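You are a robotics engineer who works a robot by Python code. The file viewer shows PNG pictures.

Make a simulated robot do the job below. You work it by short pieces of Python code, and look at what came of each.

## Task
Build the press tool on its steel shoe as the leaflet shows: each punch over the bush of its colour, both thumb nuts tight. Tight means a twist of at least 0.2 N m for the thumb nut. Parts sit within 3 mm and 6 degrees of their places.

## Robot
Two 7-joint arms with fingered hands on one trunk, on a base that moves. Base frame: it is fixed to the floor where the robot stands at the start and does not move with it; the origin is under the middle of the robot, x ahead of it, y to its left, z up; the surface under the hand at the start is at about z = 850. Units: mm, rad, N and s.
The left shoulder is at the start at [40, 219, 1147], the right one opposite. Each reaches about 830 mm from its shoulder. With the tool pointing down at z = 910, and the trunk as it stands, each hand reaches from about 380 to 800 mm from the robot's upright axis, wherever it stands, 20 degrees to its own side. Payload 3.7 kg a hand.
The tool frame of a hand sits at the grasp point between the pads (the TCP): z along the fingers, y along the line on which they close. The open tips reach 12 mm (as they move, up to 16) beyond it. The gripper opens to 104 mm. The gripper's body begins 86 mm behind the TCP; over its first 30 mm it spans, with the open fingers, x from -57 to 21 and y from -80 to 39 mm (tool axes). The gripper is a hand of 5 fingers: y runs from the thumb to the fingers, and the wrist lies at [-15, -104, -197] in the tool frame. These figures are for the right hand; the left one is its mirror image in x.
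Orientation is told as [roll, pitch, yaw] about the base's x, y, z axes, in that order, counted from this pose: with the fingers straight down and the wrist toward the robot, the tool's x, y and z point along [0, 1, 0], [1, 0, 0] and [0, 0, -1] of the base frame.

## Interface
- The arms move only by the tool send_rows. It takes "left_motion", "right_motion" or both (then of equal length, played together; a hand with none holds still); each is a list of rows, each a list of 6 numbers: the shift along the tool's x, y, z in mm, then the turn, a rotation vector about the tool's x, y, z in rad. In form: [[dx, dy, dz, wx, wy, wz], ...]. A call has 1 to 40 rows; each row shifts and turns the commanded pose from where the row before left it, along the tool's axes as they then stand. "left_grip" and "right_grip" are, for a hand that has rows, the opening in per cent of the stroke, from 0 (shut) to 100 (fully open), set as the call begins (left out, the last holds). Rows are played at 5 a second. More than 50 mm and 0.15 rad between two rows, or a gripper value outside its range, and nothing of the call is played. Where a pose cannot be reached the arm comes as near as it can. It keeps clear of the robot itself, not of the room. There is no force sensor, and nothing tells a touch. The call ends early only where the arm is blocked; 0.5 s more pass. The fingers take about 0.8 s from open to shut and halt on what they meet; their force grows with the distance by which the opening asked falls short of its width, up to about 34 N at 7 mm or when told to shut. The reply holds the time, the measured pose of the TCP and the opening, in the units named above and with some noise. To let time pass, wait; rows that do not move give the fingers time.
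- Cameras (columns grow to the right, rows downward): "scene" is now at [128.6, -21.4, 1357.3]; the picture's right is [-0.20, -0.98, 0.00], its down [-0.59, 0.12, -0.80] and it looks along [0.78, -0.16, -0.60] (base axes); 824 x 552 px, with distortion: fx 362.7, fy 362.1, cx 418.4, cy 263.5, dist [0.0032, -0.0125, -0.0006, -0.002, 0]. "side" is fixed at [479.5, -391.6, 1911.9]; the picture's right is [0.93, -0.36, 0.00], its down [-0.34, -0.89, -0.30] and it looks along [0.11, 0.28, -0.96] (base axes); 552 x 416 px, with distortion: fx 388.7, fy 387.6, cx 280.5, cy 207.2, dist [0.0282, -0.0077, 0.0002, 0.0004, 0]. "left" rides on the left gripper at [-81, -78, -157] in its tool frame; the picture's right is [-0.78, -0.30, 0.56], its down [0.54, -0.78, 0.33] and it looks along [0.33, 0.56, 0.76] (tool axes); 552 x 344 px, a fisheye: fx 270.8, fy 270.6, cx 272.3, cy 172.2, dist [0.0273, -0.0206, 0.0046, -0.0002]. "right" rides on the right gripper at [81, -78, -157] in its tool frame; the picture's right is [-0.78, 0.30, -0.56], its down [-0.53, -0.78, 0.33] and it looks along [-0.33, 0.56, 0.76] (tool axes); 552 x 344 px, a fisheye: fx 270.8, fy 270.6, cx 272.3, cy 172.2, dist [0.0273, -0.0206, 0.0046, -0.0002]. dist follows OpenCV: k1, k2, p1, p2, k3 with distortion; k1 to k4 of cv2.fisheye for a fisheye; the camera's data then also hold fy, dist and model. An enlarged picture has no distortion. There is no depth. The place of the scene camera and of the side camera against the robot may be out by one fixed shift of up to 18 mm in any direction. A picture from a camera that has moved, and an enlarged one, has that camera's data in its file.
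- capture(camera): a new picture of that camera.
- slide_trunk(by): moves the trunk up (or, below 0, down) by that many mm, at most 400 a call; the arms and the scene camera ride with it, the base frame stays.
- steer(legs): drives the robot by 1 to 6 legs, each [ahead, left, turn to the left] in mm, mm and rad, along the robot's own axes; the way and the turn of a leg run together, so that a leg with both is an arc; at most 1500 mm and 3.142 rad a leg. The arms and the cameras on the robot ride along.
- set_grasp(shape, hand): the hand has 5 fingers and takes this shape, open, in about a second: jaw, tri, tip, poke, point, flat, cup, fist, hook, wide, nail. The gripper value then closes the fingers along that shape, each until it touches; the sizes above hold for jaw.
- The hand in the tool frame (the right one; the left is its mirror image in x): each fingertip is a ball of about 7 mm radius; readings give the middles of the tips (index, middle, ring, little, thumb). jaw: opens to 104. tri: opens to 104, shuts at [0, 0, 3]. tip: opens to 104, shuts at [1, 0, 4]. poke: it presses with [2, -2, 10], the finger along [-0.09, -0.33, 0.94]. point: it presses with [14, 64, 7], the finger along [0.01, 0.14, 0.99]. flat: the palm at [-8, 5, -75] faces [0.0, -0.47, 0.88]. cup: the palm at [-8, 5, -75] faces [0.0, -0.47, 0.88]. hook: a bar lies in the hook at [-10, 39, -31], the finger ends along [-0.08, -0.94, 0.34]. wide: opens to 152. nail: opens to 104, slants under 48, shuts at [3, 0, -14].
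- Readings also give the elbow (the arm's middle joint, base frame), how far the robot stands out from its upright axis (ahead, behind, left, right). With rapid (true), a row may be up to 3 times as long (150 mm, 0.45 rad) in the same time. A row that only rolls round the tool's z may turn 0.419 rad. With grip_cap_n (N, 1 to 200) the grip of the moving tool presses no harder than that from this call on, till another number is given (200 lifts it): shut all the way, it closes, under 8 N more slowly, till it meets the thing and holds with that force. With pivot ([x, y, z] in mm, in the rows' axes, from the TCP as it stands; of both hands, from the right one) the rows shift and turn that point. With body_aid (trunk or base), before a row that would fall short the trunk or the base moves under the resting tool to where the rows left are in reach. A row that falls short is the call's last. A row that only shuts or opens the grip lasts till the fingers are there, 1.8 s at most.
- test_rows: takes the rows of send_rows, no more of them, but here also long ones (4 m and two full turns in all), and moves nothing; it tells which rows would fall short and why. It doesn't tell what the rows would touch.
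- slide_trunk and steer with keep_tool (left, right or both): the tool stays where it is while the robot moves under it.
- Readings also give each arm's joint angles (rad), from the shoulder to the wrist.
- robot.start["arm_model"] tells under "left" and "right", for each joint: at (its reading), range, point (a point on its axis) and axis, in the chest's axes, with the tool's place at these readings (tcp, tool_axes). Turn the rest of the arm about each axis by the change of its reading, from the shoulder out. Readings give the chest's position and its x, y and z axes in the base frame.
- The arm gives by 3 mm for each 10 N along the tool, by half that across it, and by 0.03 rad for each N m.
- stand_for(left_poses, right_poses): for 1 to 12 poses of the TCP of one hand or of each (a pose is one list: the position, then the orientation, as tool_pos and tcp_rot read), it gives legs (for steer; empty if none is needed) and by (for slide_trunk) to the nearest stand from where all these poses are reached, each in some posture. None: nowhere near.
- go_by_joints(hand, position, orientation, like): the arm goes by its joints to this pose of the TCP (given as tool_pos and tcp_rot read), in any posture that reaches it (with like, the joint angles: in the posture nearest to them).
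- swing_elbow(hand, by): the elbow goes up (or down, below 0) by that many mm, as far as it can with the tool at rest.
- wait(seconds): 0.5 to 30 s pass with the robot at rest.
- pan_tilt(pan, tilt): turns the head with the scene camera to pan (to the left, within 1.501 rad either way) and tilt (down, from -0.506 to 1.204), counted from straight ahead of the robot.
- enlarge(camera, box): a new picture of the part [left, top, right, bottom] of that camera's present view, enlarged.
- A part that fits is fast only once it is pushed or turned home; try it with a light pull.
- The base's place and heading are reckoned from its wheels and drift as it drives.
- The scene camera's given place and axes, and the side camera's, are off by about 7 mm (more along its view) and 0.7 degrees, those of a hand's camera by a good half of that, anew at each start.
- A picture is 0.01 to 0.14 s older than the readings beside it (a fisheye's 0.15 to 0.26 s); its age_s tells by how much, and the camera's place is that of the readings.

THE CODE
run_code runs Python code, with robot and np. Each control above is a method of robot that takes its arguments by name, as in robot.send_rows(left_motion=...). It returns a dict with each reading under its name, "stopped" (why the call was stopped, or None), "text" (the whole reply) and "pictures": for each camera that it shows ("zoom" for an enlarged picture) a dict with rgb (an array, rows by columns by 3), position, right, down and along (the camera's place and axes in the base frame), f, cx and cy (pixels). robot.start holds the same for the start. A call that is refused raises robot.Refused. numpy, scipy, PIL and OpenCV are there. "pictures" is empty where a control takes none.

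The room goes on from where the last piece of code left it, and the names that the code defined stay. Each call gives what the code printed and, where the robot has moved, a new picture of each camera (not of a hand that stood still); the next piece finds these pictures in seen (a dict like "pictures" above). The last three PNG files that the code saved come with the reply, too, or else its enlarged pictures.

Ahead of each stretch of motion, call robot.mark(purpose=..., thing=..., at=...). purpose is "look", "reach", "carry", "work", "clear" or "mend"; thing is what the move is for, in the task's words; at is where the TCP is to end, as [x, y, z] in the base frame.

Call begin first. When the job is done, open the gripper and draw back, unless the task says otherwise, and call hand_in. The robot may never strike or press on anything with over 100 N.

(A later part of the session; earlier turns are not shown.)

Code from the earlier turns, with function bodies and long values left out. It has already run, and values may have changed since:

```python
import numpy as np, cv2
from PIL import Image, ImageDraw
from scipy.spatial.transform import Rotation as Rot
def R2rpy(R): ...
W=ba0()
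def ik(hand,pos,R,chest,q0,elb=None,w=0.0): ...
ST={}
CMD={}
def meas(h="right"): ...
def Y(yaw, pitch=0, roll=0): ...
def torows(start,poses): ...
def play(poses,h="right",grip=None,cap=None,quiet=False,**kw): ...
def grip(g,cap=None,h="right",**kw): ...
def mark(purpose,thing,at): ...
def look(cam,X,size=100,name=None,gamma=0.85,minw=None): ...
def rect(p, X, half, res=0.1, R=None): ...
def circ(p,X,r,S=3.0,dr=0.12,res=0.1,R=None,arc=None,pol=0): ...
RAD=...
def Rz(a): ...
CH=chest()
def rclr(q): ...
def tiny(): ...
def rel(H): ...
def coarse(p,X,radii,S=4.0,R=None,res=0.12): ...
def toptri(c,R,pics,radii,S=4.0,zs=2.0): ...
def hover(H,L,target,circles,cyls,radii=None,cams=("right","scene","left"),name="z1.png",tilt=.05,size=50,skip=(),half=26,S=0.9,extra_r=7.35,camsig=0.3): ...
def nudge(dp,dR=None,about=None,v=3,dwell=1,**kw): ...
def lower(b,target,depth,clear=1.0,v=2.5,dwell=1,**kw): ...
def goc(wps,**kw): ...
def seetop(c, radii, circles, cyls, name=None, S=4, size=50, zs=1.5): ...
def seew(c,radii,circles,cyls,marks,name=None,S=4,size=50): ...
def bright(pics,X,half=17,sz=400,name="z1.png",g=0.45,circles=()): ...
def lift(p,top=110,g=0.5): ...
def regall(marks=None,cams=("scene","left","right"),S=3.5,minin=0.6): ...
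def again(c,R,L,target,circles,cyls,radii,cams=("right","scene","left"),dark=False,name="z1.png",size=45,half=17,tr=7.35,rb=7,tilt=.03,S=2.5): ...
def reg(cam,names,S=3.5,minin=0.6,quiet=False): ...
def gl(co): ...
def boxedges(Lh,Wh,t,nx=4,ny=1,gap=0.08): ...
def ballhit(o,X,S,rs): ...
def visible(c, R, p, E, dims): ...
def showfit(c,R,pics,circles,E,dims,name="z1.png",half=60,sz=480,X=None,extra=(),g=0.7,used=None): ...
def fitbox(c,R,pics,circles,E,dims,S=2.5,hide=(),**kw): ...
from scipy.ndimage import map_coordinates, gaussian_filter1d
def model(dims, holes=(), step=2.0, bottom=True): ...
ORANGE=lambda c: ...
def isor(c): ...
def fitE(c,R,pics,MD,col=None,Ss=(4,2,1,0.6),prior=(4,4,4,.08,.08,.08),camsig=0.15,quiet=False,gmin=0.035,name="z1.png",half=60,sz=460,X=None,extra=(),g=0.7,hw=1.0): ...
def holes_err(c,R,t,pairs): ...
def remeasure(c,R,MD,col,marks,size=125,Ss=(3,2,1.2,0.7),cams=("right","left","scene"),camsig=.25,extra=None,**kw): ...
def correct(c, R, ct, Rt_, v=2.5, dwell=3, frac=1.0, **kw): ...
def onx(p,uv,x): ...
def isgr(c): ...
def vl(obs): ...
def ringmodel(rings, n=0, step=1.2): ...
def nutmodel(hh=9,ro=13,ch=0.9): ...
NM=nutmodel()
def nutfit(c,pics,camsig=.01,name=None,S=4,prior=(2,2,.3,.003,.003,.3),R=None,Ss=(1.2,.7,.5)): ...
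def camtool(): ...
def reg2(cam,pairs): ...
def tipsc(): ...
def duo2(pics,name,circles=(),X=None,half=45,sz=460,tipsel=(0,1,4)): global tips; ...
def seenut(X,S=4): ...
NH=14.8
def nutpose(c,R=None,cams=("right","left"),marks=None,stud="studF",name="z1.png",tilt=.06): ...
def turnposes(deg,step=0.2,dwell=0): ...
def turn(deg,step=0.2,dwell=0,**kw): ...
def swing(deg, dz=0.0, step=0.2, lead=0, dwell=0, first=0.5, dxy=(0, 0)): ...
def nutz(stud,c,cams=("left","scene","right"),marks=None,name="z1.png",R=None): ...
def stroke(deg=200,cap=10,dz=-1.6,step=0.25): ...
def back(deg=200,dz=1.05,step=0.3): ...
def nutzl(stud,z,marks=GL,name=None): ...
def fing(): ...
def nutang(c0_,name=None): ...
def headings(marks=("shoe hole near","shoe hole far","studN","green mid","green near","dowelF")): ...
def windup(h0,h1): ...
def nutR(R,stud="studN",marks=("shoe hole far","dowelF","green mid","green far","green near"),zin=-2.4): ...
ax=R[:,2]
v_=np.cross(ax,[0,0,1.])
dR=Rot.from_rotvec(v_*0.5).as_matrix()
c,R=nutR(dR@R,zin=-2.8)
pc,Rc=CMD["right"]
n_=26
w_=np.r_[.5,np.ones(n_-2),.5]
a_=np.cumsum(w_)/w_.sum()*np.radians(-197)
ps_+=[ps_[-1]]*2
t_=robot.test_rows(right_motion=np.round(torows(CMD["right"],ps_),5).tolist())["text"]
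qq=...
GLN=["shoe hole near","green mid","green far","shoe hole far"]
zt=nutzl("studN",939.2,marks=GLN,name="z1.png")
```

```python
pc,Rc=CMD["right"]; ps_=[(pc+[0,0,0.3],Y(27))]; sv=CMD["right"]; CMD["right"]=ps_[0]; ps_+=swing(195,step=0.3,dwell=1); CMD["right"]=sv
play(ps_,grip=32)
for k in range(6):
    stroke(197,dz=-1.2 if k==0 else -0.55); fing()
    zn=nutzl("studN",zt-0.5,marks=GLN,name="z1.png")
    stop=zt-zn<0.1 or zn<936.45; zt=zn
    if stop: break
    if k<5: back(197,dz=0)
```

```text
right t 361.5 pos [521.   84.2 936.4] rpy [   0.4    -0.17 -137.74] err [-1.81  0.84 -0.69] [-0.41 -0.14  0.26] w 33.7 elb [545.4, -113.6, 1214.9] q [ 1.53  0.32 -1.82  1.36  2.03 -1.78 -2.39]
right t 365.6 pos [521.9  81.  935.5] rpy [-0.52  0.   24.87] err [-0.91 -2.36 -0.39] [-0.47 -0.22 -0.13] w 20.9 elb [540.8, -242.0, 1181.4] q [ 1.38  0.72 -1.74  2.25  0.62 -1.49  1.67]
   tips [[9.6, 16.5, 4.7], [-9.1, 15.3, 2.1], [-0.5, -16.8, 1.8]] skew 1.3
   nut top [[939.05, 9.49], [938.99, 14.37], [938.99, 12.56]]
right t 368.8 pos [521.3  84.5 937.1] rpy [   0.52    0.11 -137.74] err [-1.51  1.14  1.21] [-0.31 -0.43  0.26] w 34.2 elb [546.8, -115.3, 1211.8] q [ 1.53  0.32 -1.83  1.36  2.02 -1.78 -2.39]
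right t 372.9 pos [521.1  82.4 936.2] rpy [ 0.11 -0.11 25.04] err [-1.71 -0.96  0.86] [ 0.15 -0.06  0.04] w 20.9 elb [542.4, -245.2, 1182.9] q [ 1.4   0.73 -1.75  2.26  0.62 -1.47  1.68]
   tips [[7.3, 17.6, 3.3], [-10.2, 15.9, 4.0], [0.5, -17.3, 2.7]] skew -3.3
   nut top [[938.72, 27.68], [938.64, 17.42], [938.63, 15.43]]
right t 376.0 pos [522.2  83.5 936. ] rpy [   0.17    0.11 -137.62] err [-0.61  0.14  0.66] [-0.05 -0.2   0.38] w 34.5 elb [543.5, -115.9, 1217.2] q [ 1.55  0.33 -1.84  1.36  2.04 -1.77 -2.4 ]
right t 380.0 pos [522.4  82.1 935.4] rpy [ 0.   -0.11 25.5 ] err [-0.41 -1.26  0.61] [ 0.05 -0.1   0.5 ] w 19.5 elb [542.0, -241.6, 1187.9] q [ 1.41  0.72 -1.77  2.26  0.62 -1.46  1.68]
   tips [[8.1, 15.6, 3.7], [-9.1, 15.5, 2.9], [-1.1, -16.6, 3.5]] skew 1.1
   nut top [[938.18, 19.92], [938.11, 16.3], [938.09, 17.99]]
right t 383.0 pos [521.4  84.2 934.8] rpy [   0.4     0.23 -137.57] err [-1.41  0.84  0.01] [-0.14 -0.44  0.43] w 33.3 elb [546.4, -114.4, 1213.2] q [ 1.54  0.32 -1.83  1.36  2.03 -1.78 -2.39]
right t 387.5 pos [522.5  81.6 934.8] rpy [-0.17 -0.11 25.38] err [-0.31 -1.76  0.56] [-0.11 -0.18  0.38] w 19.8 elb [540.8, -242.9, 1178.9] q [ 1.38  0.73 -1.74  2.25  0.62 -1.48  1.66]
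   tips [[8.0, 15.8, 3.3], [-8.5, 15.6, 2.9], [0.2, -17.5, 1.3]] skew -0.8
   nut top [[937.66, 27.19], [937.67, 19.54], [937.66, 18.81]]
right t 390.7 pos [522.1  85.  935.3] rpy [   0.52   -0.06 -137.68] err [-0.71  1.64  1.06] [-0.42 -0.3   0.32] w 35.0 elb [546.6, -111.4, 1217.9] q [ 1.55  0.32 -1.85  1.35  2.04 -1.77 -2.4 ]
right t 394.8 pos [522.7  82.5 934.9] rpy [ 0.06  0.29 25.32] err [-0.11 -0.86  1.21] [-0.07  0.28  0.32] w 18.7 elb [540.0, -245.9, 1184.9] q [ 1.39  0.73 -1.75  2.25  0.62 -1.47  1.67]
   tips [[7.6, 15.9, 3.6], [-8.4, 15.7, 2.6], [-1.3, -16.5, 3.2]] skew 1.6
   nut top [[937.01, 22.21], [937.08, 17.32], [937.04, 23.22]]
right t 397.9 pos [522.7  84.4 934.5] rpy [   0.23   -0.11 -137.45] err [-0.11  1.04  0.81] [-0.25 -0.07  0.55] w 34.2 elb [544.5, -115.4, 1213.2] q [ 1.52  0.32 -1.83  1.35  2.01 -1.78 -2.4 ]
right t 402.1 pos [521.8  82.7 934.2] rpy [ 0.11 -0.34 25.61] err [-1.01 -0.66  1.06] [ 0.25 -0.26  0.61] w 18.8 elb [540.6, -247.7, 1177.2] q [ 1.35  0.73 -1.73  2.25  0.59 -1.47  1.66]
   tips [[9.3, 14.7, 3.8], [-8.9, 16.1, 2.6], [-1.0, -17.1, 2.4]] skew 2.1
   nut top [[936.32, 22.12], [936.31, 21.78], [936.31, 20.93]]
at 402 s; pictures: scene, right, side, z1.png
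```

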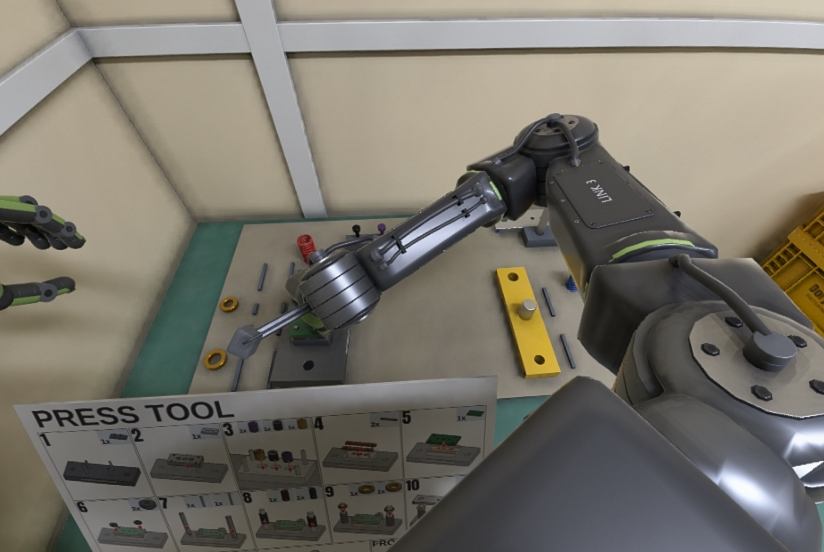

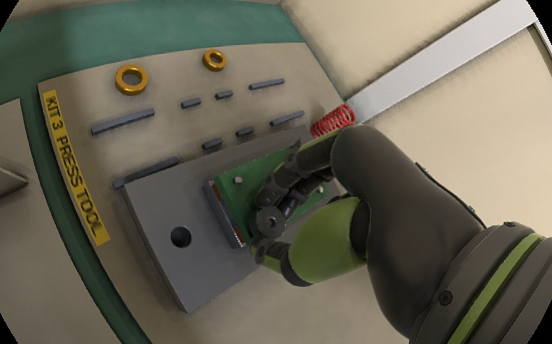

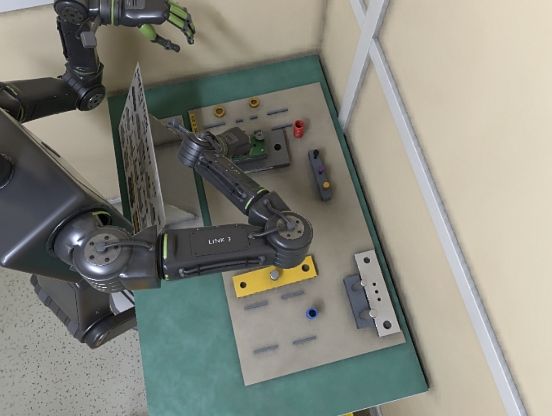

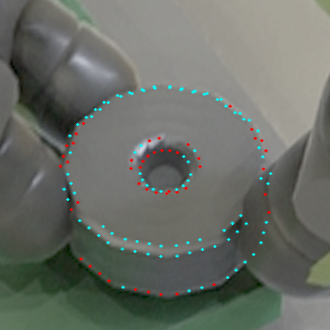

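```python
XN=np.r_[W["studN"][:2]+[-.2,.1],935.8]
back(197,dz=0)
a1_,_=nutang(XN); print("open",round(a1_,1))
a0=a1_; play(swing(-122,dz=-0.4,step=0.25,lead=1,dwell=2),grip=10,cap=10); fing()
a1_,q_=nutang(XN,"z1.png"); print("angle",round(a1_,1),round((a0-a1_)%30,1),q_)
a0=a1_; play(swing(-75,step=0.25,dwell=2)); fing()
a1_,q_=nutang(XN,"z2.png"); ch=(a0-a1_)%30; print("angle",round(a1_,1),"change mod 30",round(ch,1),q_)
zt=nutzl("studN",935.8,marks=GLN)
```

```text
right t 405.5 pos [522.6  83.2 934.3] rpy [   0.57    0.17 -137.4 ] err [-0.21 -0.16  1.16] [-0.31 -0.51  0.6 ] w 32.8 elb [545.0, -112.6, 1217.7] q [ 1.53  0.32 -1.84  1.35  2.02 -1.77 -2.4 ]
open 25.9
right t 409.0 pos [520.9  83.2 934.4] rpy [ -0.29  -0.17 100.21] err [-1.91 -0.16  1.66] [ 0.22 -0.25  0.21] w 17.4 elb [532.6, -292.1, 1245.5] q [ 1.66  0.87 -2.03  1.98  1.65 -0.55 -0.3 ]
   tips [[9.1, 14.9, 5.0], [-9.0, 15.5, 3.7], [-1.3, -18.3, 2.5]] skew 2.3
angle 3.5 22.4 0.2799069618848793
right t 411.0 pos [520.9  82.7 934.3] rpy [-0.17 -0.23 25.38] err [-1.91 -0.66  1.56] [-0.06 -0.28  0.38] w 18.3 elb [544.1, -244.2, 1184.3] q [ 1.4   0.72 -1.78  2.25  0.61 -1.46  1.68]
   tips [[9.1, 14.9, 5.0], [-9.0, 15.5, 3.7], [-0.2, -17.2, 2.6]] skew 0.4
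angle 17.2 change mod 30 16.3 0.5110050836245574
   nut top [[936.25, 3.4], [936.15, 15.48], [936.15, 16.06]]
at 411 s; pictures: scene, side, z1.png, z2.png
```

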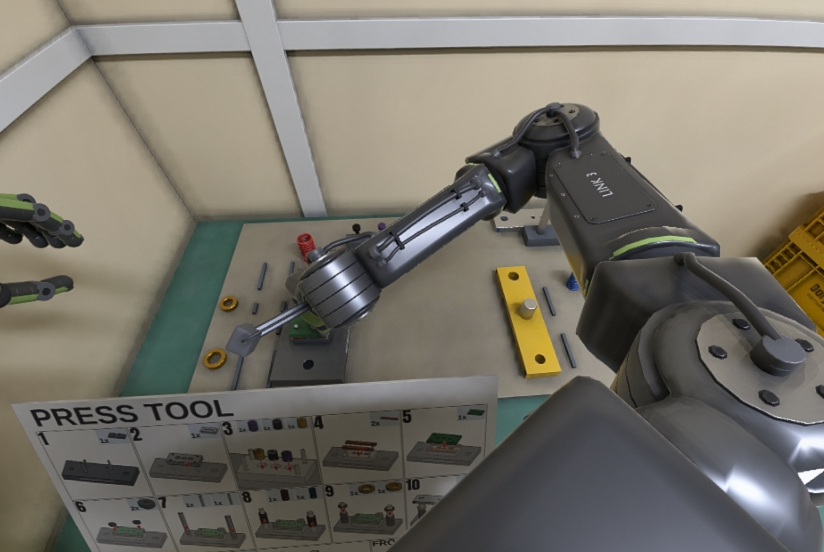

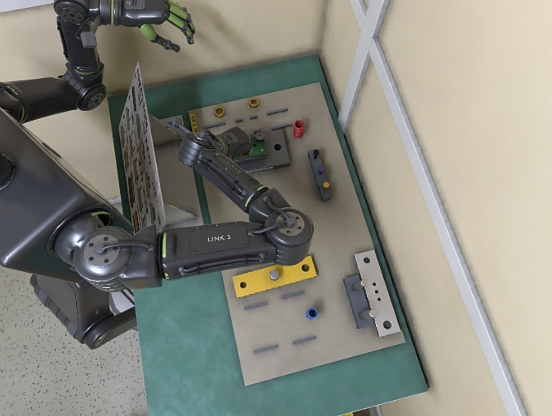

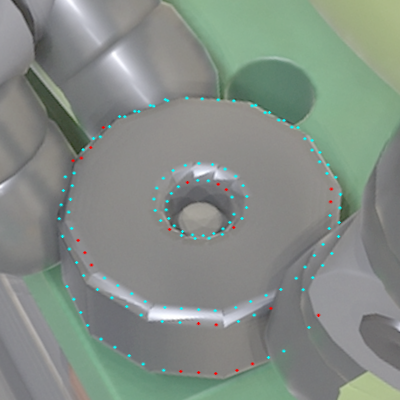

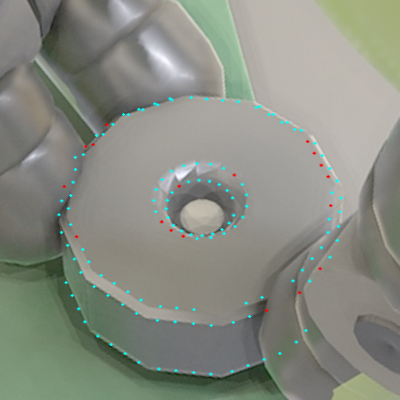

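```python
back(197,dz=0)
grip(10,cap=12)
a1_,_=nutang(XN); print("gripped",round(a1_,1))
for k in range(4):
    a0=a1_; play(swing(-45,dz=-0.1,step=0.22,dwell=2)); fing()
    a1_,q_=nutang(XN,"z1.png"); ch=(a0-a1_)%30; print("angle",round(a1_,1),"change mod 30",round(ch,1),q_)
    if abs(ch-15)>4.5: break
```

```text
right t 414.2 pos [522.   85.4 934.3] rpy [   0.29   -0.11 -137.4 ] err [-0.81  2.04  1.56] [-0.29 -0.11  0.61] w 33.6 elb [543.8, -110.1, 1223.1] q [ 1.55  0.31 -1.87  1.35  2.05 -1.75 -2.41]
right t 415.7 pos [521.6  85.9 933.9] rpy [   0.17   -0.11 -137.57] err [-1.21  2.54  1.16] [-0.2  -0.03  0.43] w 19.1 elb [543.8, -110.1, 1223.1] q [ 1.55  0.31 -1.87  1.34  2.05 -1.75 -2.41]
gripped 25.7
right t 417.2 pos [522.8  84.3 934.8] rpy [  0.34   0.29 177.79] err [-0.01  0.94  2.16] [-0.36 -0.27  0.79] w 18.4 elb [552.6, -177.6, 1213.0] q [ 1.51  0.52 -1.81  1.43  2.19 -1.44 -1.85]
   tips [[10.2, 14.1, 4.2], [-9.1, 15.3, 3.1], [-0.6, -18.0, 2.5]] skew 2.0
angle 20.8 change mod 30 4.8 0.3462786232302402
at 417 s; pictures: scene, right, side, z1.png
```

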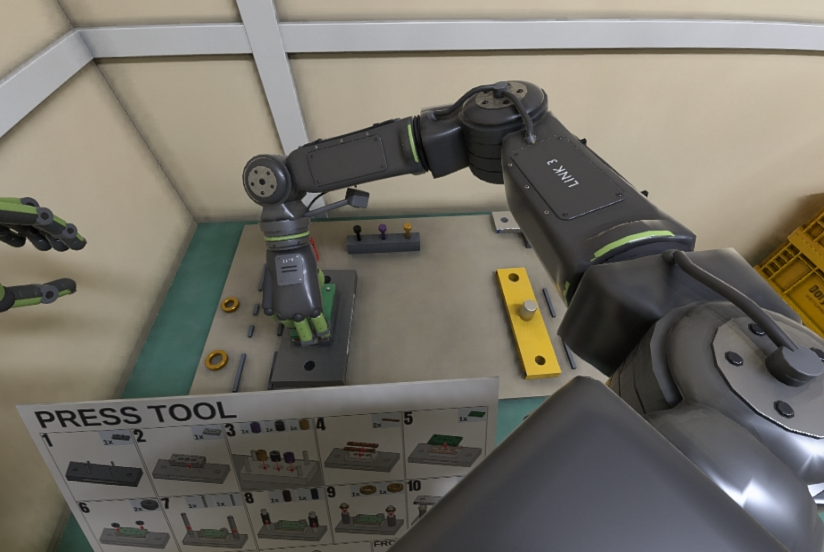

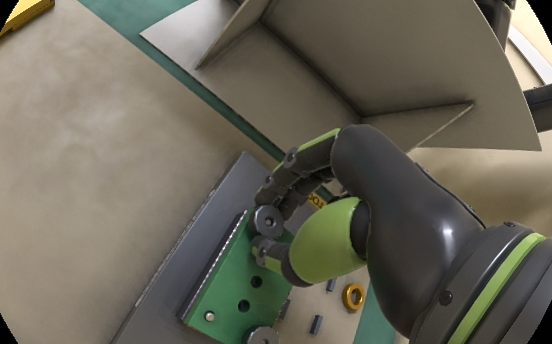

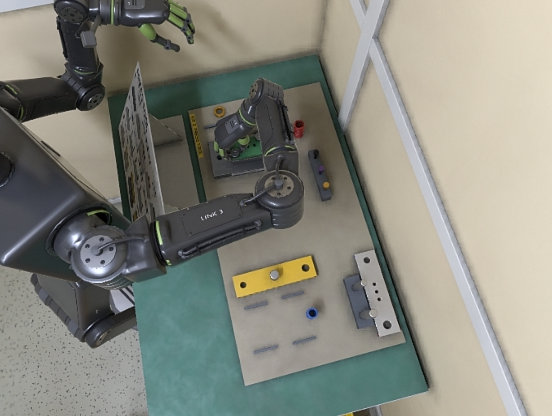

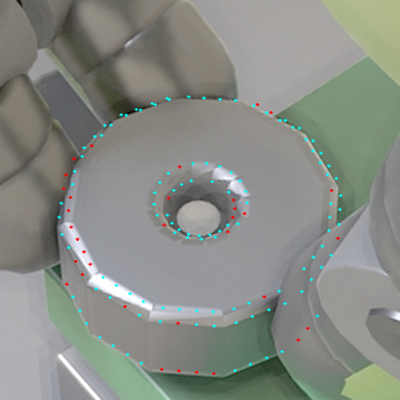

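```python
grip(9,cap=200) if False else None
for k in range(3):
    a0=a1_; play(swing(-22,step=0.15,lead=1 if k==0 else 0,dwell=2),**(dict(grip=6,cap=200) if k==0 else {})); fing()
    a1_,q_=nutang(XN,f"z{k+1}.png"); ch=(a0-a1_+4)%30-4; print("angle",round(a1_,1),"turned",round(ch,1),round(q_,2))
    f_=np.array(ST["right_fingertips"])
    if np.linalg.norm((meas()[0]-CMD["right"][0])[:2])>5 or abs(f_[4,0])>4.5: break
```

```text
right t 419.1 pos [524.1  85.5 934.1] rpy [ -0.23   0.52 155.16] err [1.29 2.14 1.46] [-0.01 -0.56  0.16] w 12.6 elb [551.7, -219.3, 1218.6] q [ 1.52  0.65 -1.82  1.57  2.19 -1.19 -1.54]
   tips [[7.1, 17.3, 3.8], [-9.1, 9.7, 2.4], [-2.6, -15.4, 1.8]] skew 3.2
angle 12.3 turned 8.6 0.34
right t 420.8 pos [527.7  86.3 933.9] rpy [ -0.69   0.17 133.33] err [4.89 2.94 1.26] [ 0.34 -0.62  0.33] w 11.0 elb [540.8, -257.0, 1224.1] q [ 1.55  0.77 -1.87  1.72  2.13 -0.92 -1.2 ]
   tips [[13.3, 15.2, 4.0], [-9.8, 7.6, 2.0], [1.5, -16.0, 2.0]] skew 0.5
angle 25.1 turned 17.2 0.26
at 421 s; pictures: scene, right, side, z1.png, z2.png
```

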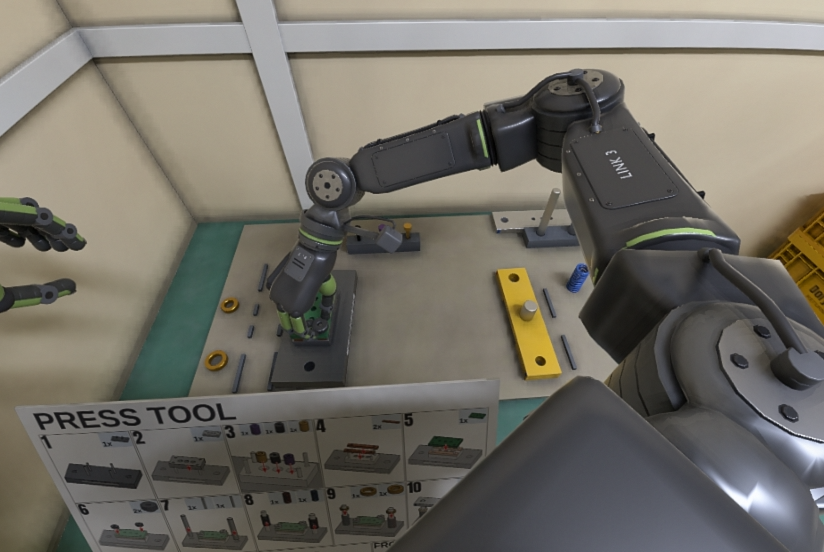

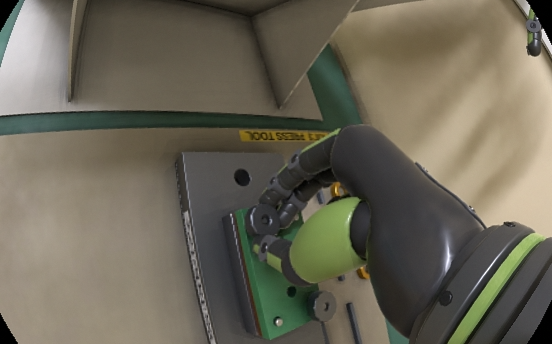

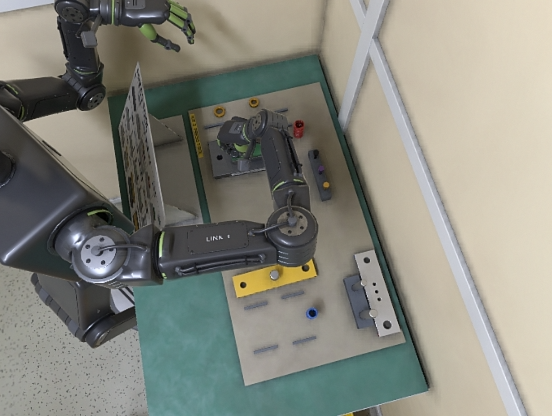

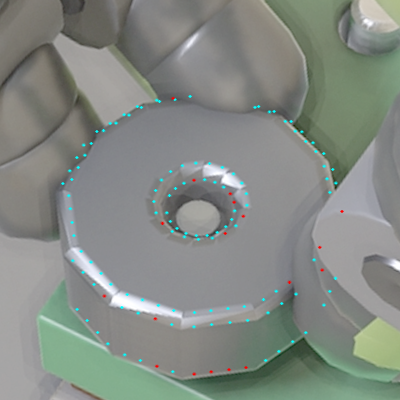

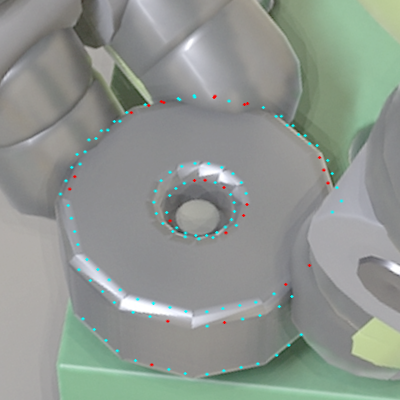

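```python
tiny()
MK=("shoe hole near","dowelF","green mid","green far","green near","shoe hole far")
h0=headings(MK)
grip(32,cap=20)
h1=headings(MK)
windup(h0,h1)
a1_,q_=nutang(XN); print(a1_,q_)
pt,Rt=camtool(); e=Rt.T@(XN-pt); print("in hand",e, "true-cmd",pt-CMD["right"][0])
reg("scene",["shoe hole near","shoe hole far","green mid","yellow hole red","yellow hole blue","pplate hole blue"]); print(ST["robot x, y, heading"],ST["chest position"],ST["head pan, tilt"])
```

```text
reg right [-0.8 -2.8 -0.8  0.9 -1.7 -1.1] shoe hole near:0.05 green far:0.07 dowelF:0.06
right t 422.1 pos [521.5  84.3 933.4] rpy [  0.     0.23 133.67] err [-1.31  0.94  0.76] [-0.17 -0.16  0.67] w 32.5 elb [541.5, -257.1, 1225.9] q [ 1.55  0.77 -1.87  1.72  2.13 -0.92 -1.2 ]
reg right [ 0.8 -0.7 -0.5  1.2  0.8  0.9] shoe hole near:0.06 green near:0.05 dowelF:0.09 green far:0.09
   loaded minus free: camera [ 4.   2.3 -0.   0.  -0.2 -0.6] ['shoe hole near', 'dowelF'] | readings [6.2 2.  0.5] [ 9. -8. -6.] mrad -> twist -0.02 -0.2 N m
28.37056117055254 0.3508800339279571
in hand [-0.33 -2.17 -3.32] true-cmd [-2.06  1.32 -0.16]
reg scene [ 0.5  0.2  0.9 -0.1 -0.1  0.4] shoe hole near:0.10 yellow hole red:0.03 yellow hole blue:0.10 pplate hole blue:0.09
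[103.2, 0.6, 0.463] [104.4, -0.4, 1236.0] [-0.658, 0.88]
at 422 s; pictures: scene, right, side, t.png
```

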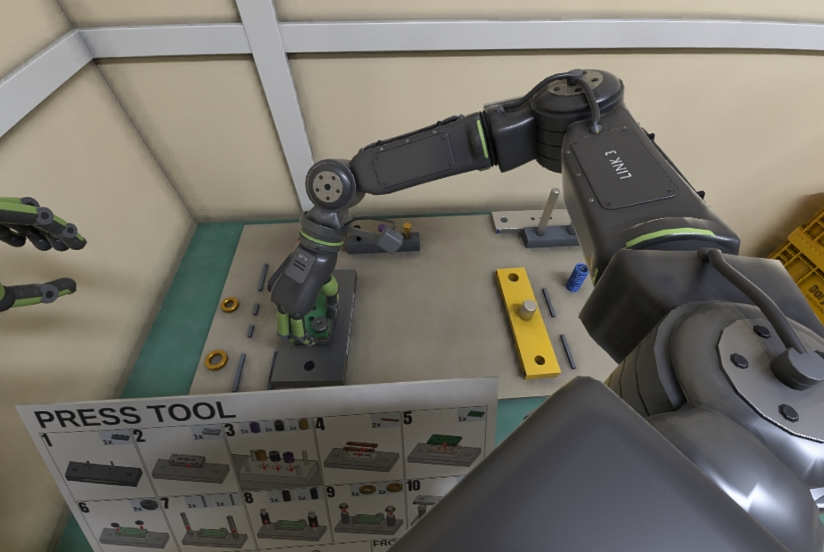

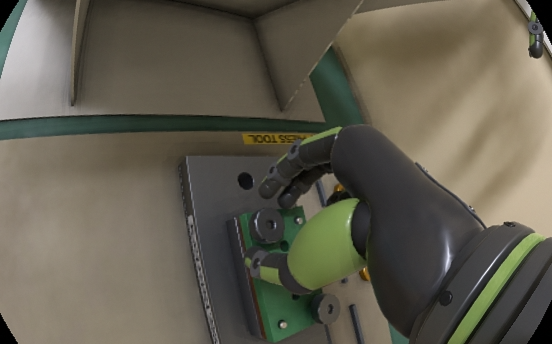

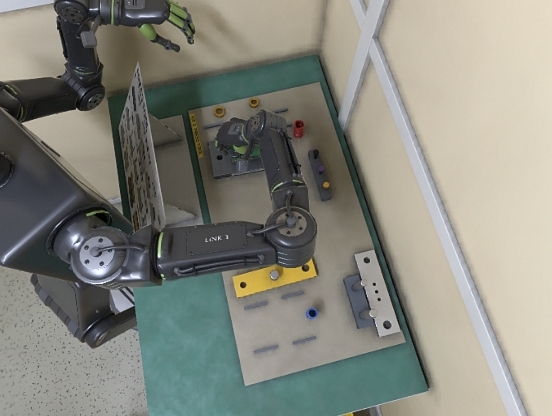

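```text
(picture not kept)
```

```python
CH=(np.array(ST["chest position"]),CH[1])
d=Rt@np.array([0,-1.2,0])
play(swing(40,dz=0.3,step=0.22,dwell=2,dxy=d[:2]))
a1_,_=nutang(XN); print("open",round(a1_,1))
grip(10,cap=15); fing()
a1_,_=nutang(XN); print("gripped",round(a1_,1))
for k in range(5):
    a0=a1_; play(swing(-22,step=0.19,dwell=2)); fing()
    a1_,q_=nutang(XN,"z1.png"); ch=(a0-a1_+4)%30-4; print("angle",round(a1_,1),"turned",round(ch,1),round(q_,2))
    f_=np.array(ST["right_fingertips"])
    if (ch<6 and k>0) or np.linalg.norm((meas()[0]-CMD["right"][0])[:2])>5 or abs(f_[4,0])>4.5: break
```

```text
right t 423.9 pos [523.5  82.5 934.2] rpy [  0.     0.17 173.32] err [-0.13  0.01  1.26] [-0.02 -0.17  0.32] w 33.4 elb [553.0, -189.4, 1213.9] q [ 1.51  0.55 -1.81  1.45  2.2  -1.39 -1.8 ]
open 28.0
right t 425.2 pos [523.4  82.1 933.9] rpy [  0.17   0.17 173.15] err [-0.23 -0.39  0.96] [-0.19 -0.15  0.15] w 20.5 elb [553.0, -189.4, 1213.9] q [ 1.51  0.55 -1.81  1.45  2.2  -1.39 -1.8 ]
   tips [[8.0, 16.4, 4.2], [-9.4, 15.9, 3.2], [-0.4, -17.8, 2.6]] skew -0.5
gripped 27.3
right t 426.7 pos [522.   81.4 932.7] rpy [  0.17   0.23 151.2 ] err [-1.63 -1.09 -0.24] [-0.26 -0.12  0.2 ] w 18.8 elb [549.3, -225.8, 1218.2] q [ 1.52  0.68 -1.83  1.59  2.19 -1.15 -1.49]
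   tips [[10.2, 14.5, 3.8], [-9.4, 15.9, 3.2], [-2.1, -16.4, 1.8]] skew 4.5
angle 26.3 turned 1.0 0.32
right t 428.0 pos [521.5  80.9 932.8] rpy [  0.17   0.17 129.49] err [-2.13 -1.59 -0.14] [-0.24  0.02  0.49] w 19.1 elb [543.7, -260.8, 1227.1] q [ 1.57  0.79 -1.9   1.75  2.11 -0.88 -1.13]
   tips [[8.6, 14.0, 3.0], [-9.4, 15.9, 3.2], [-0.3, -17.3, 2.2]] skew -0.2
angle 8.9 turned 17.5 0.28
right t 429.1 pos [521.8  82.4 934. ] rpy [  0.34   0.23 107.54] err [-1.83 -0.09  1.06] [-0.32  0.26  0.54] w 19.3 elb [538.1, -279.4, 1249.2] q [ 1.68  0.85 -2.05  1.92  1.87 -0.59 -0.59]
   tips [[8.6, 14.0, 3.0], [-9.4, 15.9, 3.2], [-0.3, -17.3, 2.2]] skew -0.2
angle 22.2 turned 16.7 0.33
right t 430.6 pos [517.7  84.3 933.5] rpy [ 0.17  0.06 85.83] err [-5.93  1.81  0.56] [-0.04  0.18  0.83] w 16.1 elb [534.0, -287.4, 1254.5] q [ 1.7   0.87 -2.1   2.07  1.22 -0.52  0.33]
   tips [[8.3, 10.3, 3.5], [-9.6, 15.1, 4.4], [9.3, -13.2, 2.2]] skew -21.0
angle 14.8 turned 7.4 0.29
at 431 s; pictures: scene, right, side, z1.png
```

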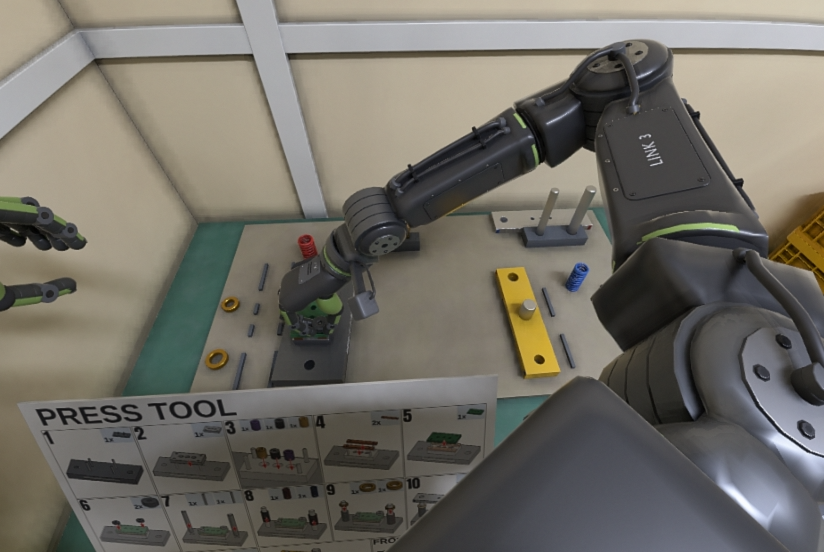

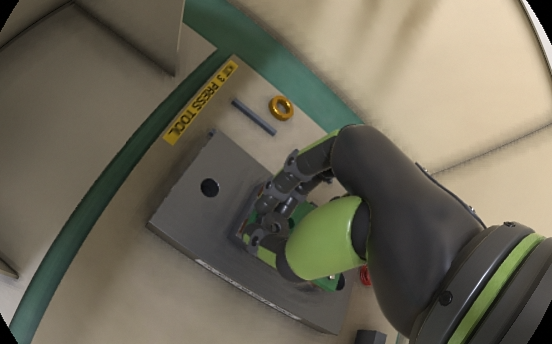

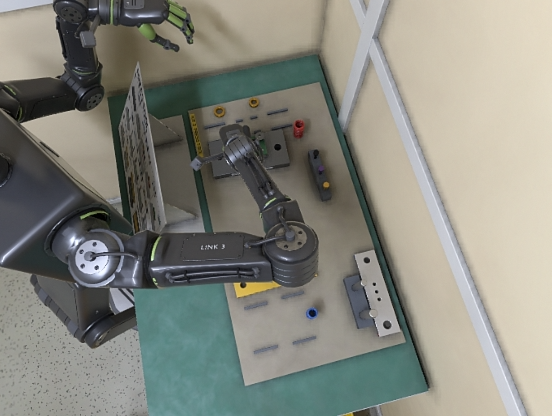

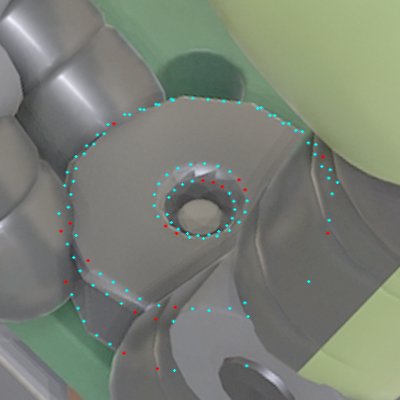

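```python
def nuttex(c0_,cam="right"):
    p=look(cam,c0_,45); X=coarse(p,c0_,[12.0,4.2],3.5)[0]
    c_,R_=fitE(X,np.eye(3),[p],NM,None,Ss=(1.2,.7),prior=(2,2,.3,.003,.003,.3),camsig=.01,name=None,quiet=True)
    im=rect(p,c_,13,0.06).astype(np.float32).mean(2); im=np.log(im+10); hp=cv2.GaussianBlur(im,(0,0),1.2)-cv2.GaussianBlur(im,(0,0),7)
    n=hp.shape[0]; yy,xx=np.mgrid[:n,:n]; r_=np.hypot(xx-n/2,yy-n/2)*.06; m_=(r_>5.3)&(r_<10.6)
    return np.clip(hp,-.03,.03)*m_,im
play(swing(117,dz=0,step=0.28,dwell=2,dxy=(0,0.4)),grip=32)
a1_,_=nutang(XN); print("open",round(a1_,1))
t0,i0=nuttex(XN)
Image.fromarray(np.hstack([(128+t0*4000).clip(0,255),(255*(i0-i0.min())/(i0.max()-i0.min()))]).astype(np.uint8)).save("z1.png")
reg("right",list(MK)); pt,Rt=camtool(); print("in hand",Rt.T@(XN-pt))
```

```text
right t 433.1 pos [523.6  84.1 934.2] rpy [   0.23    0.   -157.51] err [-0.03  1.21  1.26] [-0.21 -0.09  0.49] w 34.9 elb [547.4, -140.7, 1213.9] q [ 1.51  0.4  -1.82  1.35  2.12 -1.65 -2.16]
open 14.9
reg right [-0.  -1.4  0.5  0.5  3.8  0.3] green mid:0.18 green far:0.09 shoe hole far:0.01 shoe hole near:0.08 dowelF:0.32
in hand [ 0.66  0.16 -2.66]
at 433 s; pictures: scene, right, side, z1.png
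```

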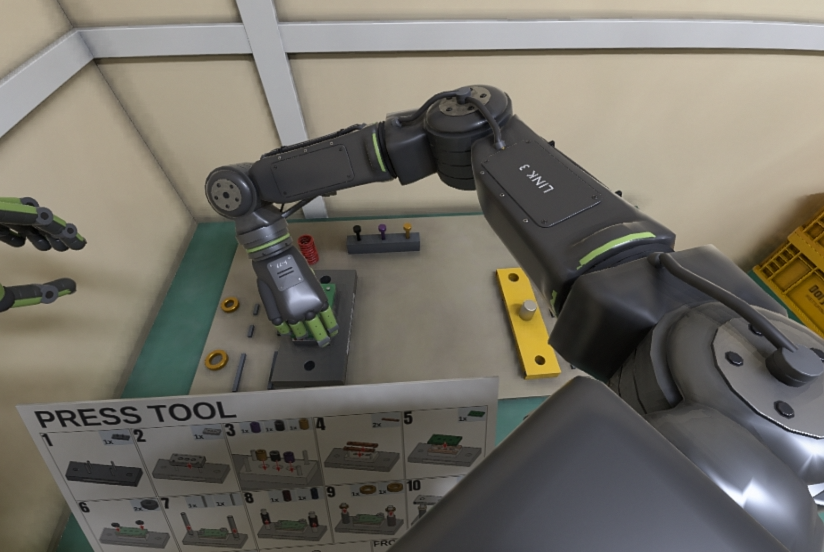

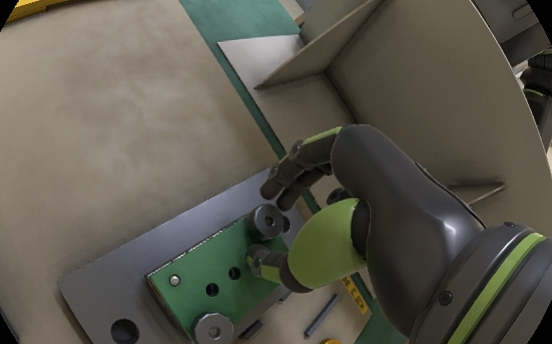

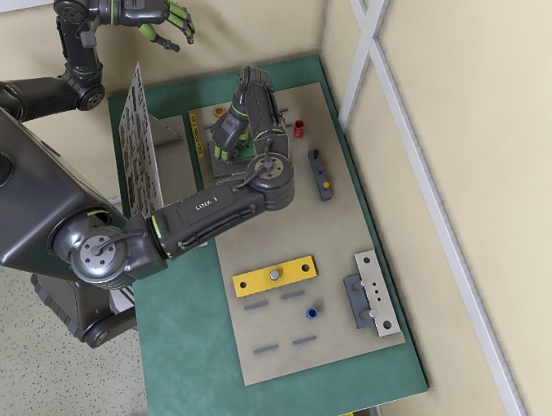

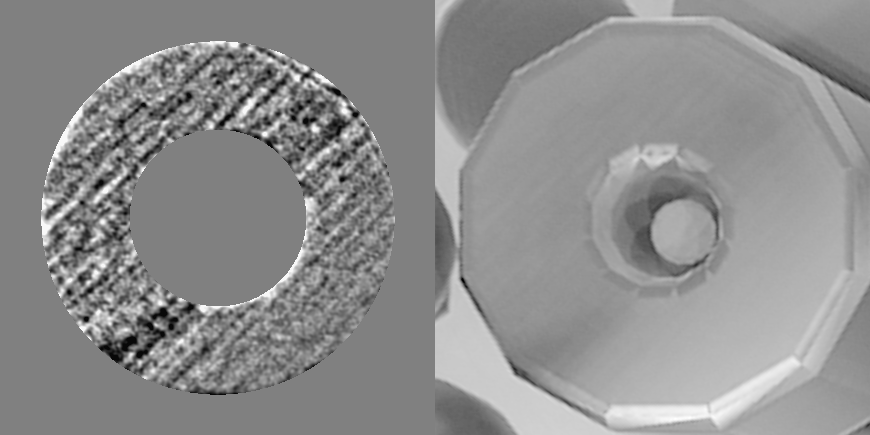

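```python
def brush(c0_):
    t_,_=nuttex(c0_); F=np.abs(np.fft.fftshift(np.fft.fft2(t_,(512,512))))**2; yy,xx=np.mgrid[-256:256,-256:256]; r_=np.hypot(xx,yy); m_=(r_>14)&(r_<75)
    a_=(np.degrees(np.arctan2(-yy,xx))[m_]+90)%180; h_=np.bincount(np.rint(a_).astype(int)%180,(F*r_)[m_],180)/np.bincount(np.rint(a_).astype(int)%180,None,180)
    h_=gaussian_filter1d(h_,1.5,mode="wrap"); return int(h_.argmax()),round(h_.max()/np.median(h_),1)
def yawerr(): return np.degrees(Rot.from_matrix(meas()[1]@CMD["right"][1].T).as_rotvec()[2])
def state(X,tag=""):
    a_,_=nutang(X); b_=brush(X); f_=np.array(ST["right_fingertips"]); e_=meas()[1].T@(meas()[0]-CMD["right"][0])
    print(f"  >> {tag} flats {a_:.1f} brush {b_} yaw err {yawerr():.2f} hand off {e_[:2].round(1)} thumb x {f_[4,0]} idx {f_[0,:2]} mid {f_[1,:2]}"); return a_,b_[0],e_,f_
s0=state(XN,"open")
grip(10,cap=18); s0=state(XN,"gripped")
for k in range(3):
    play(swing(-20,step=0.15,dwell=2)); s1=state(XN,k)
    if np.linalg.norm(s1[2][:2])>4.5 or abs(s1[3][4,0])>4.5: break
```

```text
>> open flats 14.6 brush (45, np.float64(6.6)) yaw err 0.49 hand off [-1.1 -0.4] thumb x 0.1 idx [ 7.8 23.7] mid [-7.8 22.5]
right t 434.4 pos [523.1  85.4 933.8] rpy [   0.23   -0.11 -157.51] err [-0.53  2.51  0.86] [-0.26  0.02  0.49] w 17.7 elb [547.4, -140.7, 1213.9] q [ 1.51  0.4  -1.82  1.35  2.12 -1.65 -2.16]
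  >> gripped flats 15.5 brush (45, np.float64(6.0)) yaw err 0.49 hand off [-2.5 -0.5] thumb x -1.4 idx [ 7.5 17. ] mid [-8.  15.9]
right t 435.8 pos [522.7  82.2 935.8] rpy [   0.29    0.11 -177.39] err [-0.93 -0.69  2.86] [-0.28 -0.13  0.61] w 17.0 elb [548.2, -176.0, 1204.5] q [ 1.49  0.5  -1.78  1.41  2.16 -1.5  -1.9 ]
  >> 0 flats 14.9 brush (96, np.float64(4.4)) yaw err 0.61 hand off [0.7 1. ] thumb x -1.7 idx [10.6 15.4] mid [-8.  15.9]
right t 436.9 pos [523.2  81.  934.3] rpy [  0.46   0.11 162.89] err [-0.43 -1.89  1.36] [-0.47  0.03  0.89] w 16.9 elb [550.2, -206.9, 1210.7] q [ 1.5   0.61 -1.79  1.51  2.19 -1.31 -1.64]
  >> 1 flats 9.0 brush (75, np.float64(6.5)) yaw err 0.89 hand off [ 1.9 -0.1] thumb x -3.1 idx [ 9.5 13.9] mid [-9.6 16.6]
right t 438.4 pos [517.3  80.5 933.2] rpy [  0.69  -0.06 142.55] err [-6.33 -2.39  0.26] [-0.51  0.47  0.55] w 11.8 elb [546.0, -243.0, 1213.8] q [ 1.51  0.72 -1.81  1.65  2.16 -1.06 -1.34]
  >> 2 flats 16.1 brush (112, np.float64(3.5)) yaw err 0.55 hand off [5.8 3.6] thumb x 12.5 idx [ 8.  10.4] mid [-7.9 12.9]
at 438 s; pictures: scene, right, side, 2277_zoom.png, 2280_zoom.png, 2281_zoom.png
```

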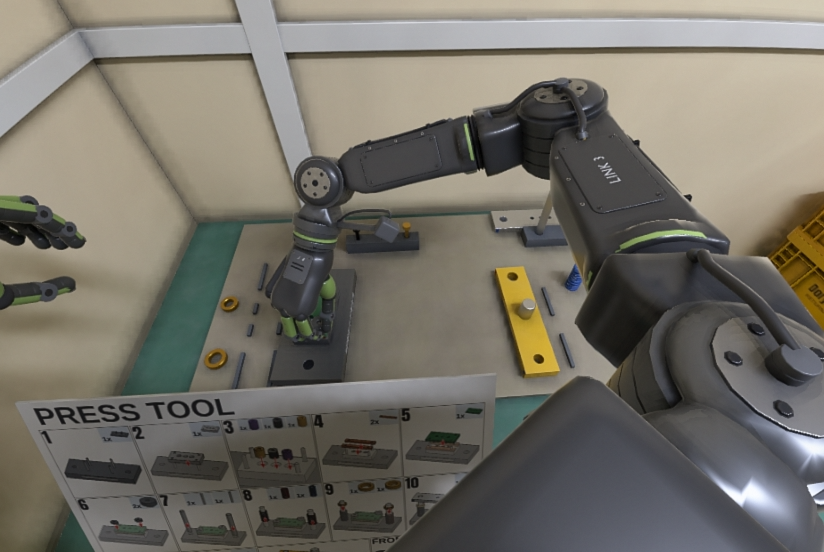

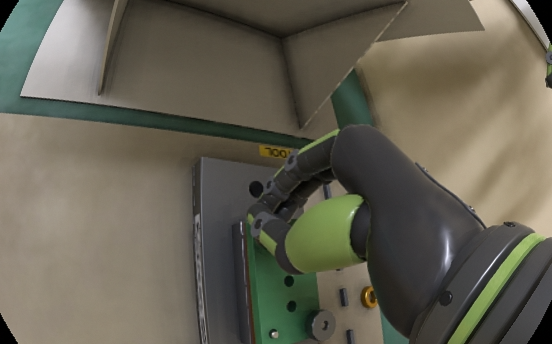

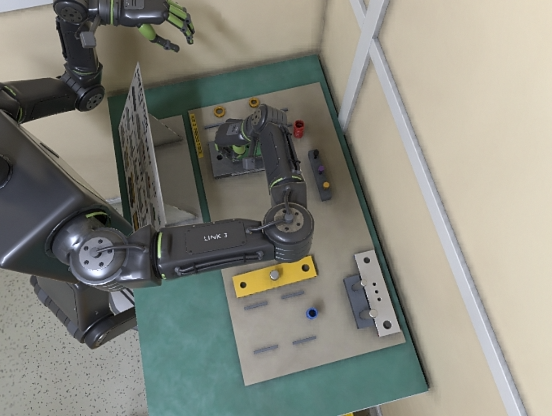

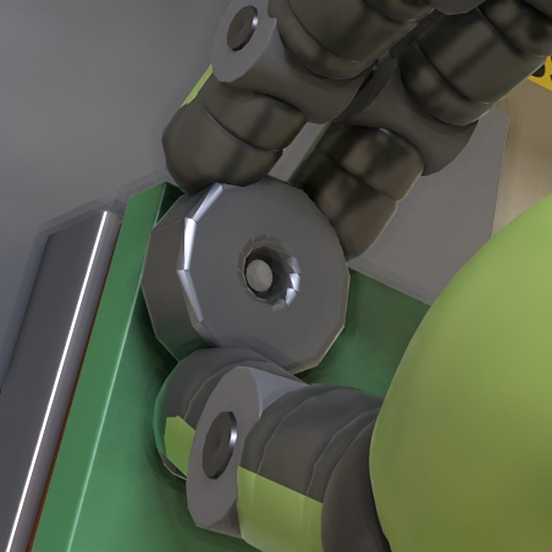

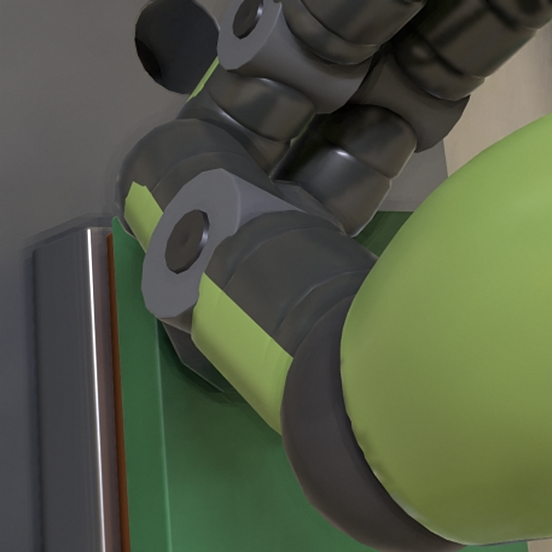

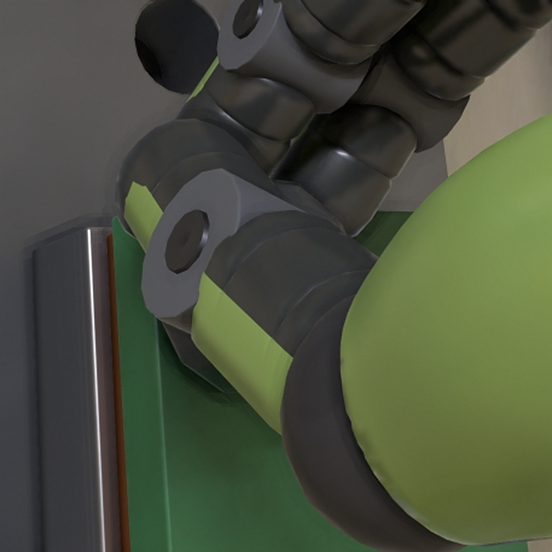

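```python
tiny()
grip(32,cap=20)
play(swing(55,dz=0,step=0.25,dwell=2))
reg("right",list(MK)); pt,Rt=camtool(); e=Rt.T@(XN-pt); print("in hand",e)
def state(X,tag=""):
    a_,q_=nutang(X); f_=np.array(ST["right_fingertips"]); e_=meas()[1].T@(meas()[0]-PREF)
    print(f"  >> {tag} flats {a_:.1f} q{q_:.2f} yaw err {yawerr():.2f} hand off {e_[:2].round(1)} thumb x {f_[4,0]} idx {f_[0,:2]} mid {f_[1,:2]}"); return a_,0,e_,f_
PREF=meas()[0]+Rt@[e[0]-0.5,e[1]+0.3,0]
s0=state(XN,"open")
grip(10,cap=200); s1=state(XN,"gripped")
for k in range(2):
    dx=-np.clip(0.7*s1[2][0]+0.7,-1.5,2.0); Rn=Rz(np.radians(-12))@CMD["right"][1]
    play(swing(-22,step=0.15,dwell=2,dxy=(Rn@[dx,0,0])[:2])); s1=state(XN,f"{k} dx {dx:.1f}")
    if np.linalg.norm(s1[2][:2])>5 or abs(s1[3][4,0])>5: break
```

```text
right t 439.9 pos [505.8  83.  937.9] rpy [  1.15  -0.23 142.04] err [-17.83   0.11   4.96] [-0.76  0.89  0.04] w 39.5 elb [546.2, -238.4, 1216.2] q [ 1.51  0.72 -1.82  1.67  2.16 -1.05 -1.31]
right t 441.6 pos [524.3  85.3 935.1] rpy [   0.57   -0.11 -162.55] err [0.67 2.41 2.16] [-0.58 -0.06  0.45] w 32.2 elb [550.5, -145.4, 1213.1] q [ 1.51  0.41 -1.81  1.35  2.13 -1.62 -2.1 ]
reg right [ 0.5 -1.4  0.  -1.2  2.2  2.1] green far:0.10 shoe hole near:0.02 dowelF:0.48 green mid:0.03
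in hand [ 1.05  0.31 -1.98]
  >> open flats 8.8 q0.58 yaw err 0.45 hand off [-0.5 -0.6] thumb x -0.1 idx [ 8.5 23.6] mid [-8.2 23.2]
right t 442.9 pos [522.4  87.1 935.2] rpy [   0.46   -0.11 -162.66] err [-1.23  4.21  2.26] [-0.47 -0.03  0.34] w 13.8 elb [550.1, -144.3, 1212.4] q [ 1.5   0.41 -1.81  1.35  2.13 -1.62 -2.1 ]
  >> gripped flats 8.8 q0.43 yaw err 0.34 hand off [-2.8  0.7] thumb x -0.2 idx [11.1 16.8] mid [-4.6 15. ]
right t 444.4 pos [522.8  83.8 934.8] rpy [  0.29   0.06 176.18] err [-0.95  2.18  1.86] [-0.29 -0.04  1.18] w 15.0 elb [554.4, -182.5, 1213.0] q [ 1.5   0.54 -1.8   1.44  2.19 -1.43 -1.83]
  >> 0 dx 1.3 flats 8.0 q0.37 yaw err 1.18 hand off [0.9 1. ] thumb x -5.8 idx [ 8.7 15. ] mid [-8.6 14.1]
at 444 s; pictures: scene, right, side, t.png
```

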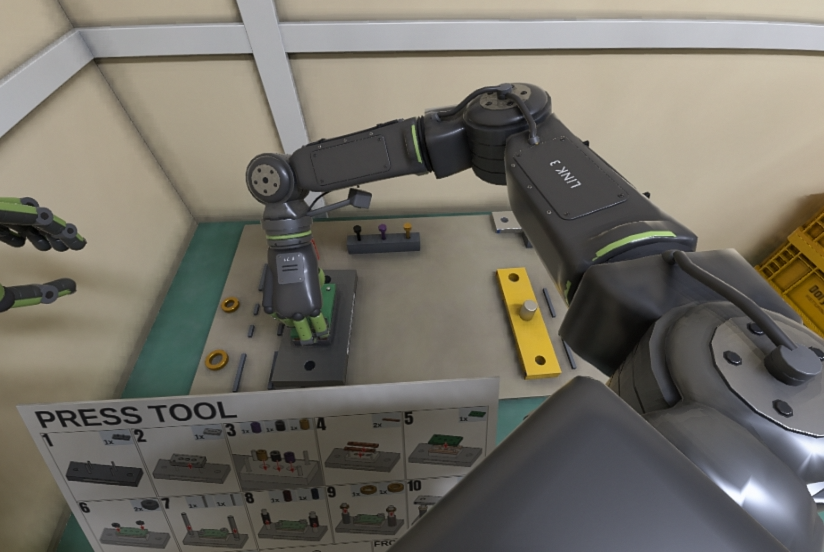

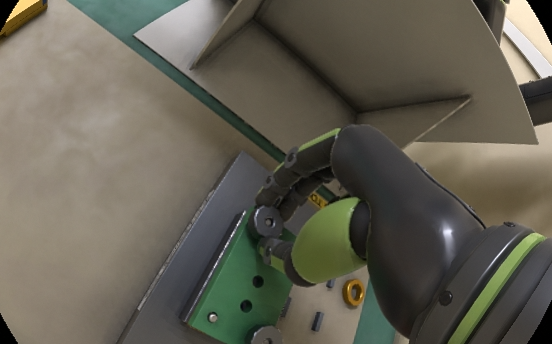

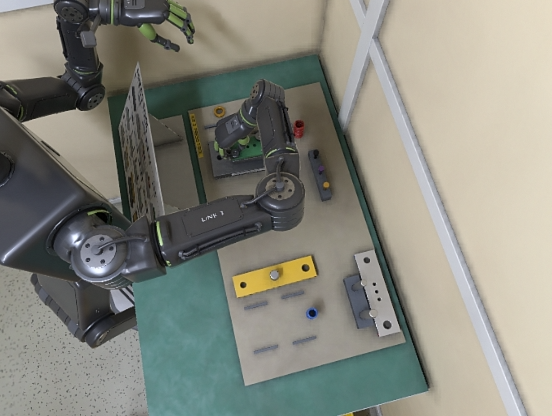

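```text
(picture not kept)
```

```python
h0=headings(MK)
mark("clear","thumb nut",meas()[0])
grip(32,cap=20)
h1=headings(MK); windup(h0,h1); s1=state(XN,"open")
reg("scene",["yellow hole red","yellow hole blue","pplate hole blue","gold punch","purple punch","black punch"])
for k in ("shoe hole near",):
    p=look("scene",W[k],50); m=circ(p,W[k],RAD[k],S=5,dr=.04); print(k,m["X"]-W[k],m["inl"])
for k in ("ring small top","ring big top"):
    p=look("scene",W[k],50); print(k,W[k])
p=look("scene",(W["ring big top"]+W["shoe hole near"])/2,220,"z1.png")
```

```text
reg right [-0.2 -2.1  1.6  0.8 -0.4 -0. ] green mid:0.06 green far:0.09 dowelF:0.06
right t 445.7 pos [523.5  81.7 936.2] rpy [  0.4    0.17 175.67] err [-0.25  0.08  3.26] [-0.41 -0.14  0.67] w 33.6 elb [551.5, -182.3, 1210.7] q [ 1.5   0.54 -1.8   1.44  2.19 -1.43 -1.82]
reg right [-0.7 -0.8  0.4  0.8 -1.1 -0.5] green far:0.04 dowelF:0.06 green mid:0.10
   loaded minus free: camera [ 0.3  1.8  1.1 -0.8 -0.5  0.3] ['dowelF', 'green mid', 'green far'] | readings [-0.7  2.1 -1.4] [2.1 1.9 9. ] mrad -> twist 0.01 0.3 N m
  >> open flats 9.0 q0.40 yaw err 0.67 hand off [2.9 0.2] thumb x -0.9 idx [ 9.5 24.1] mid [-9.4 23.1]
reg scene [ 3.3  0.2  0.7  0.6 -3.9  3.5] yellow hole red:0.09 yellow hole blue:0.19 pplate hole blue:0.20 purple punch:0.47 gold punch:0.52 black punch:0.65
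shoe hole near [1.05 0.05 0.  ] 0.8888888888888888
ring small top [631.83 258.18 870.78]
ring big top [522.51 265.79 870.84]
at 446 s; pictures: scene, right, side, z1.png
```

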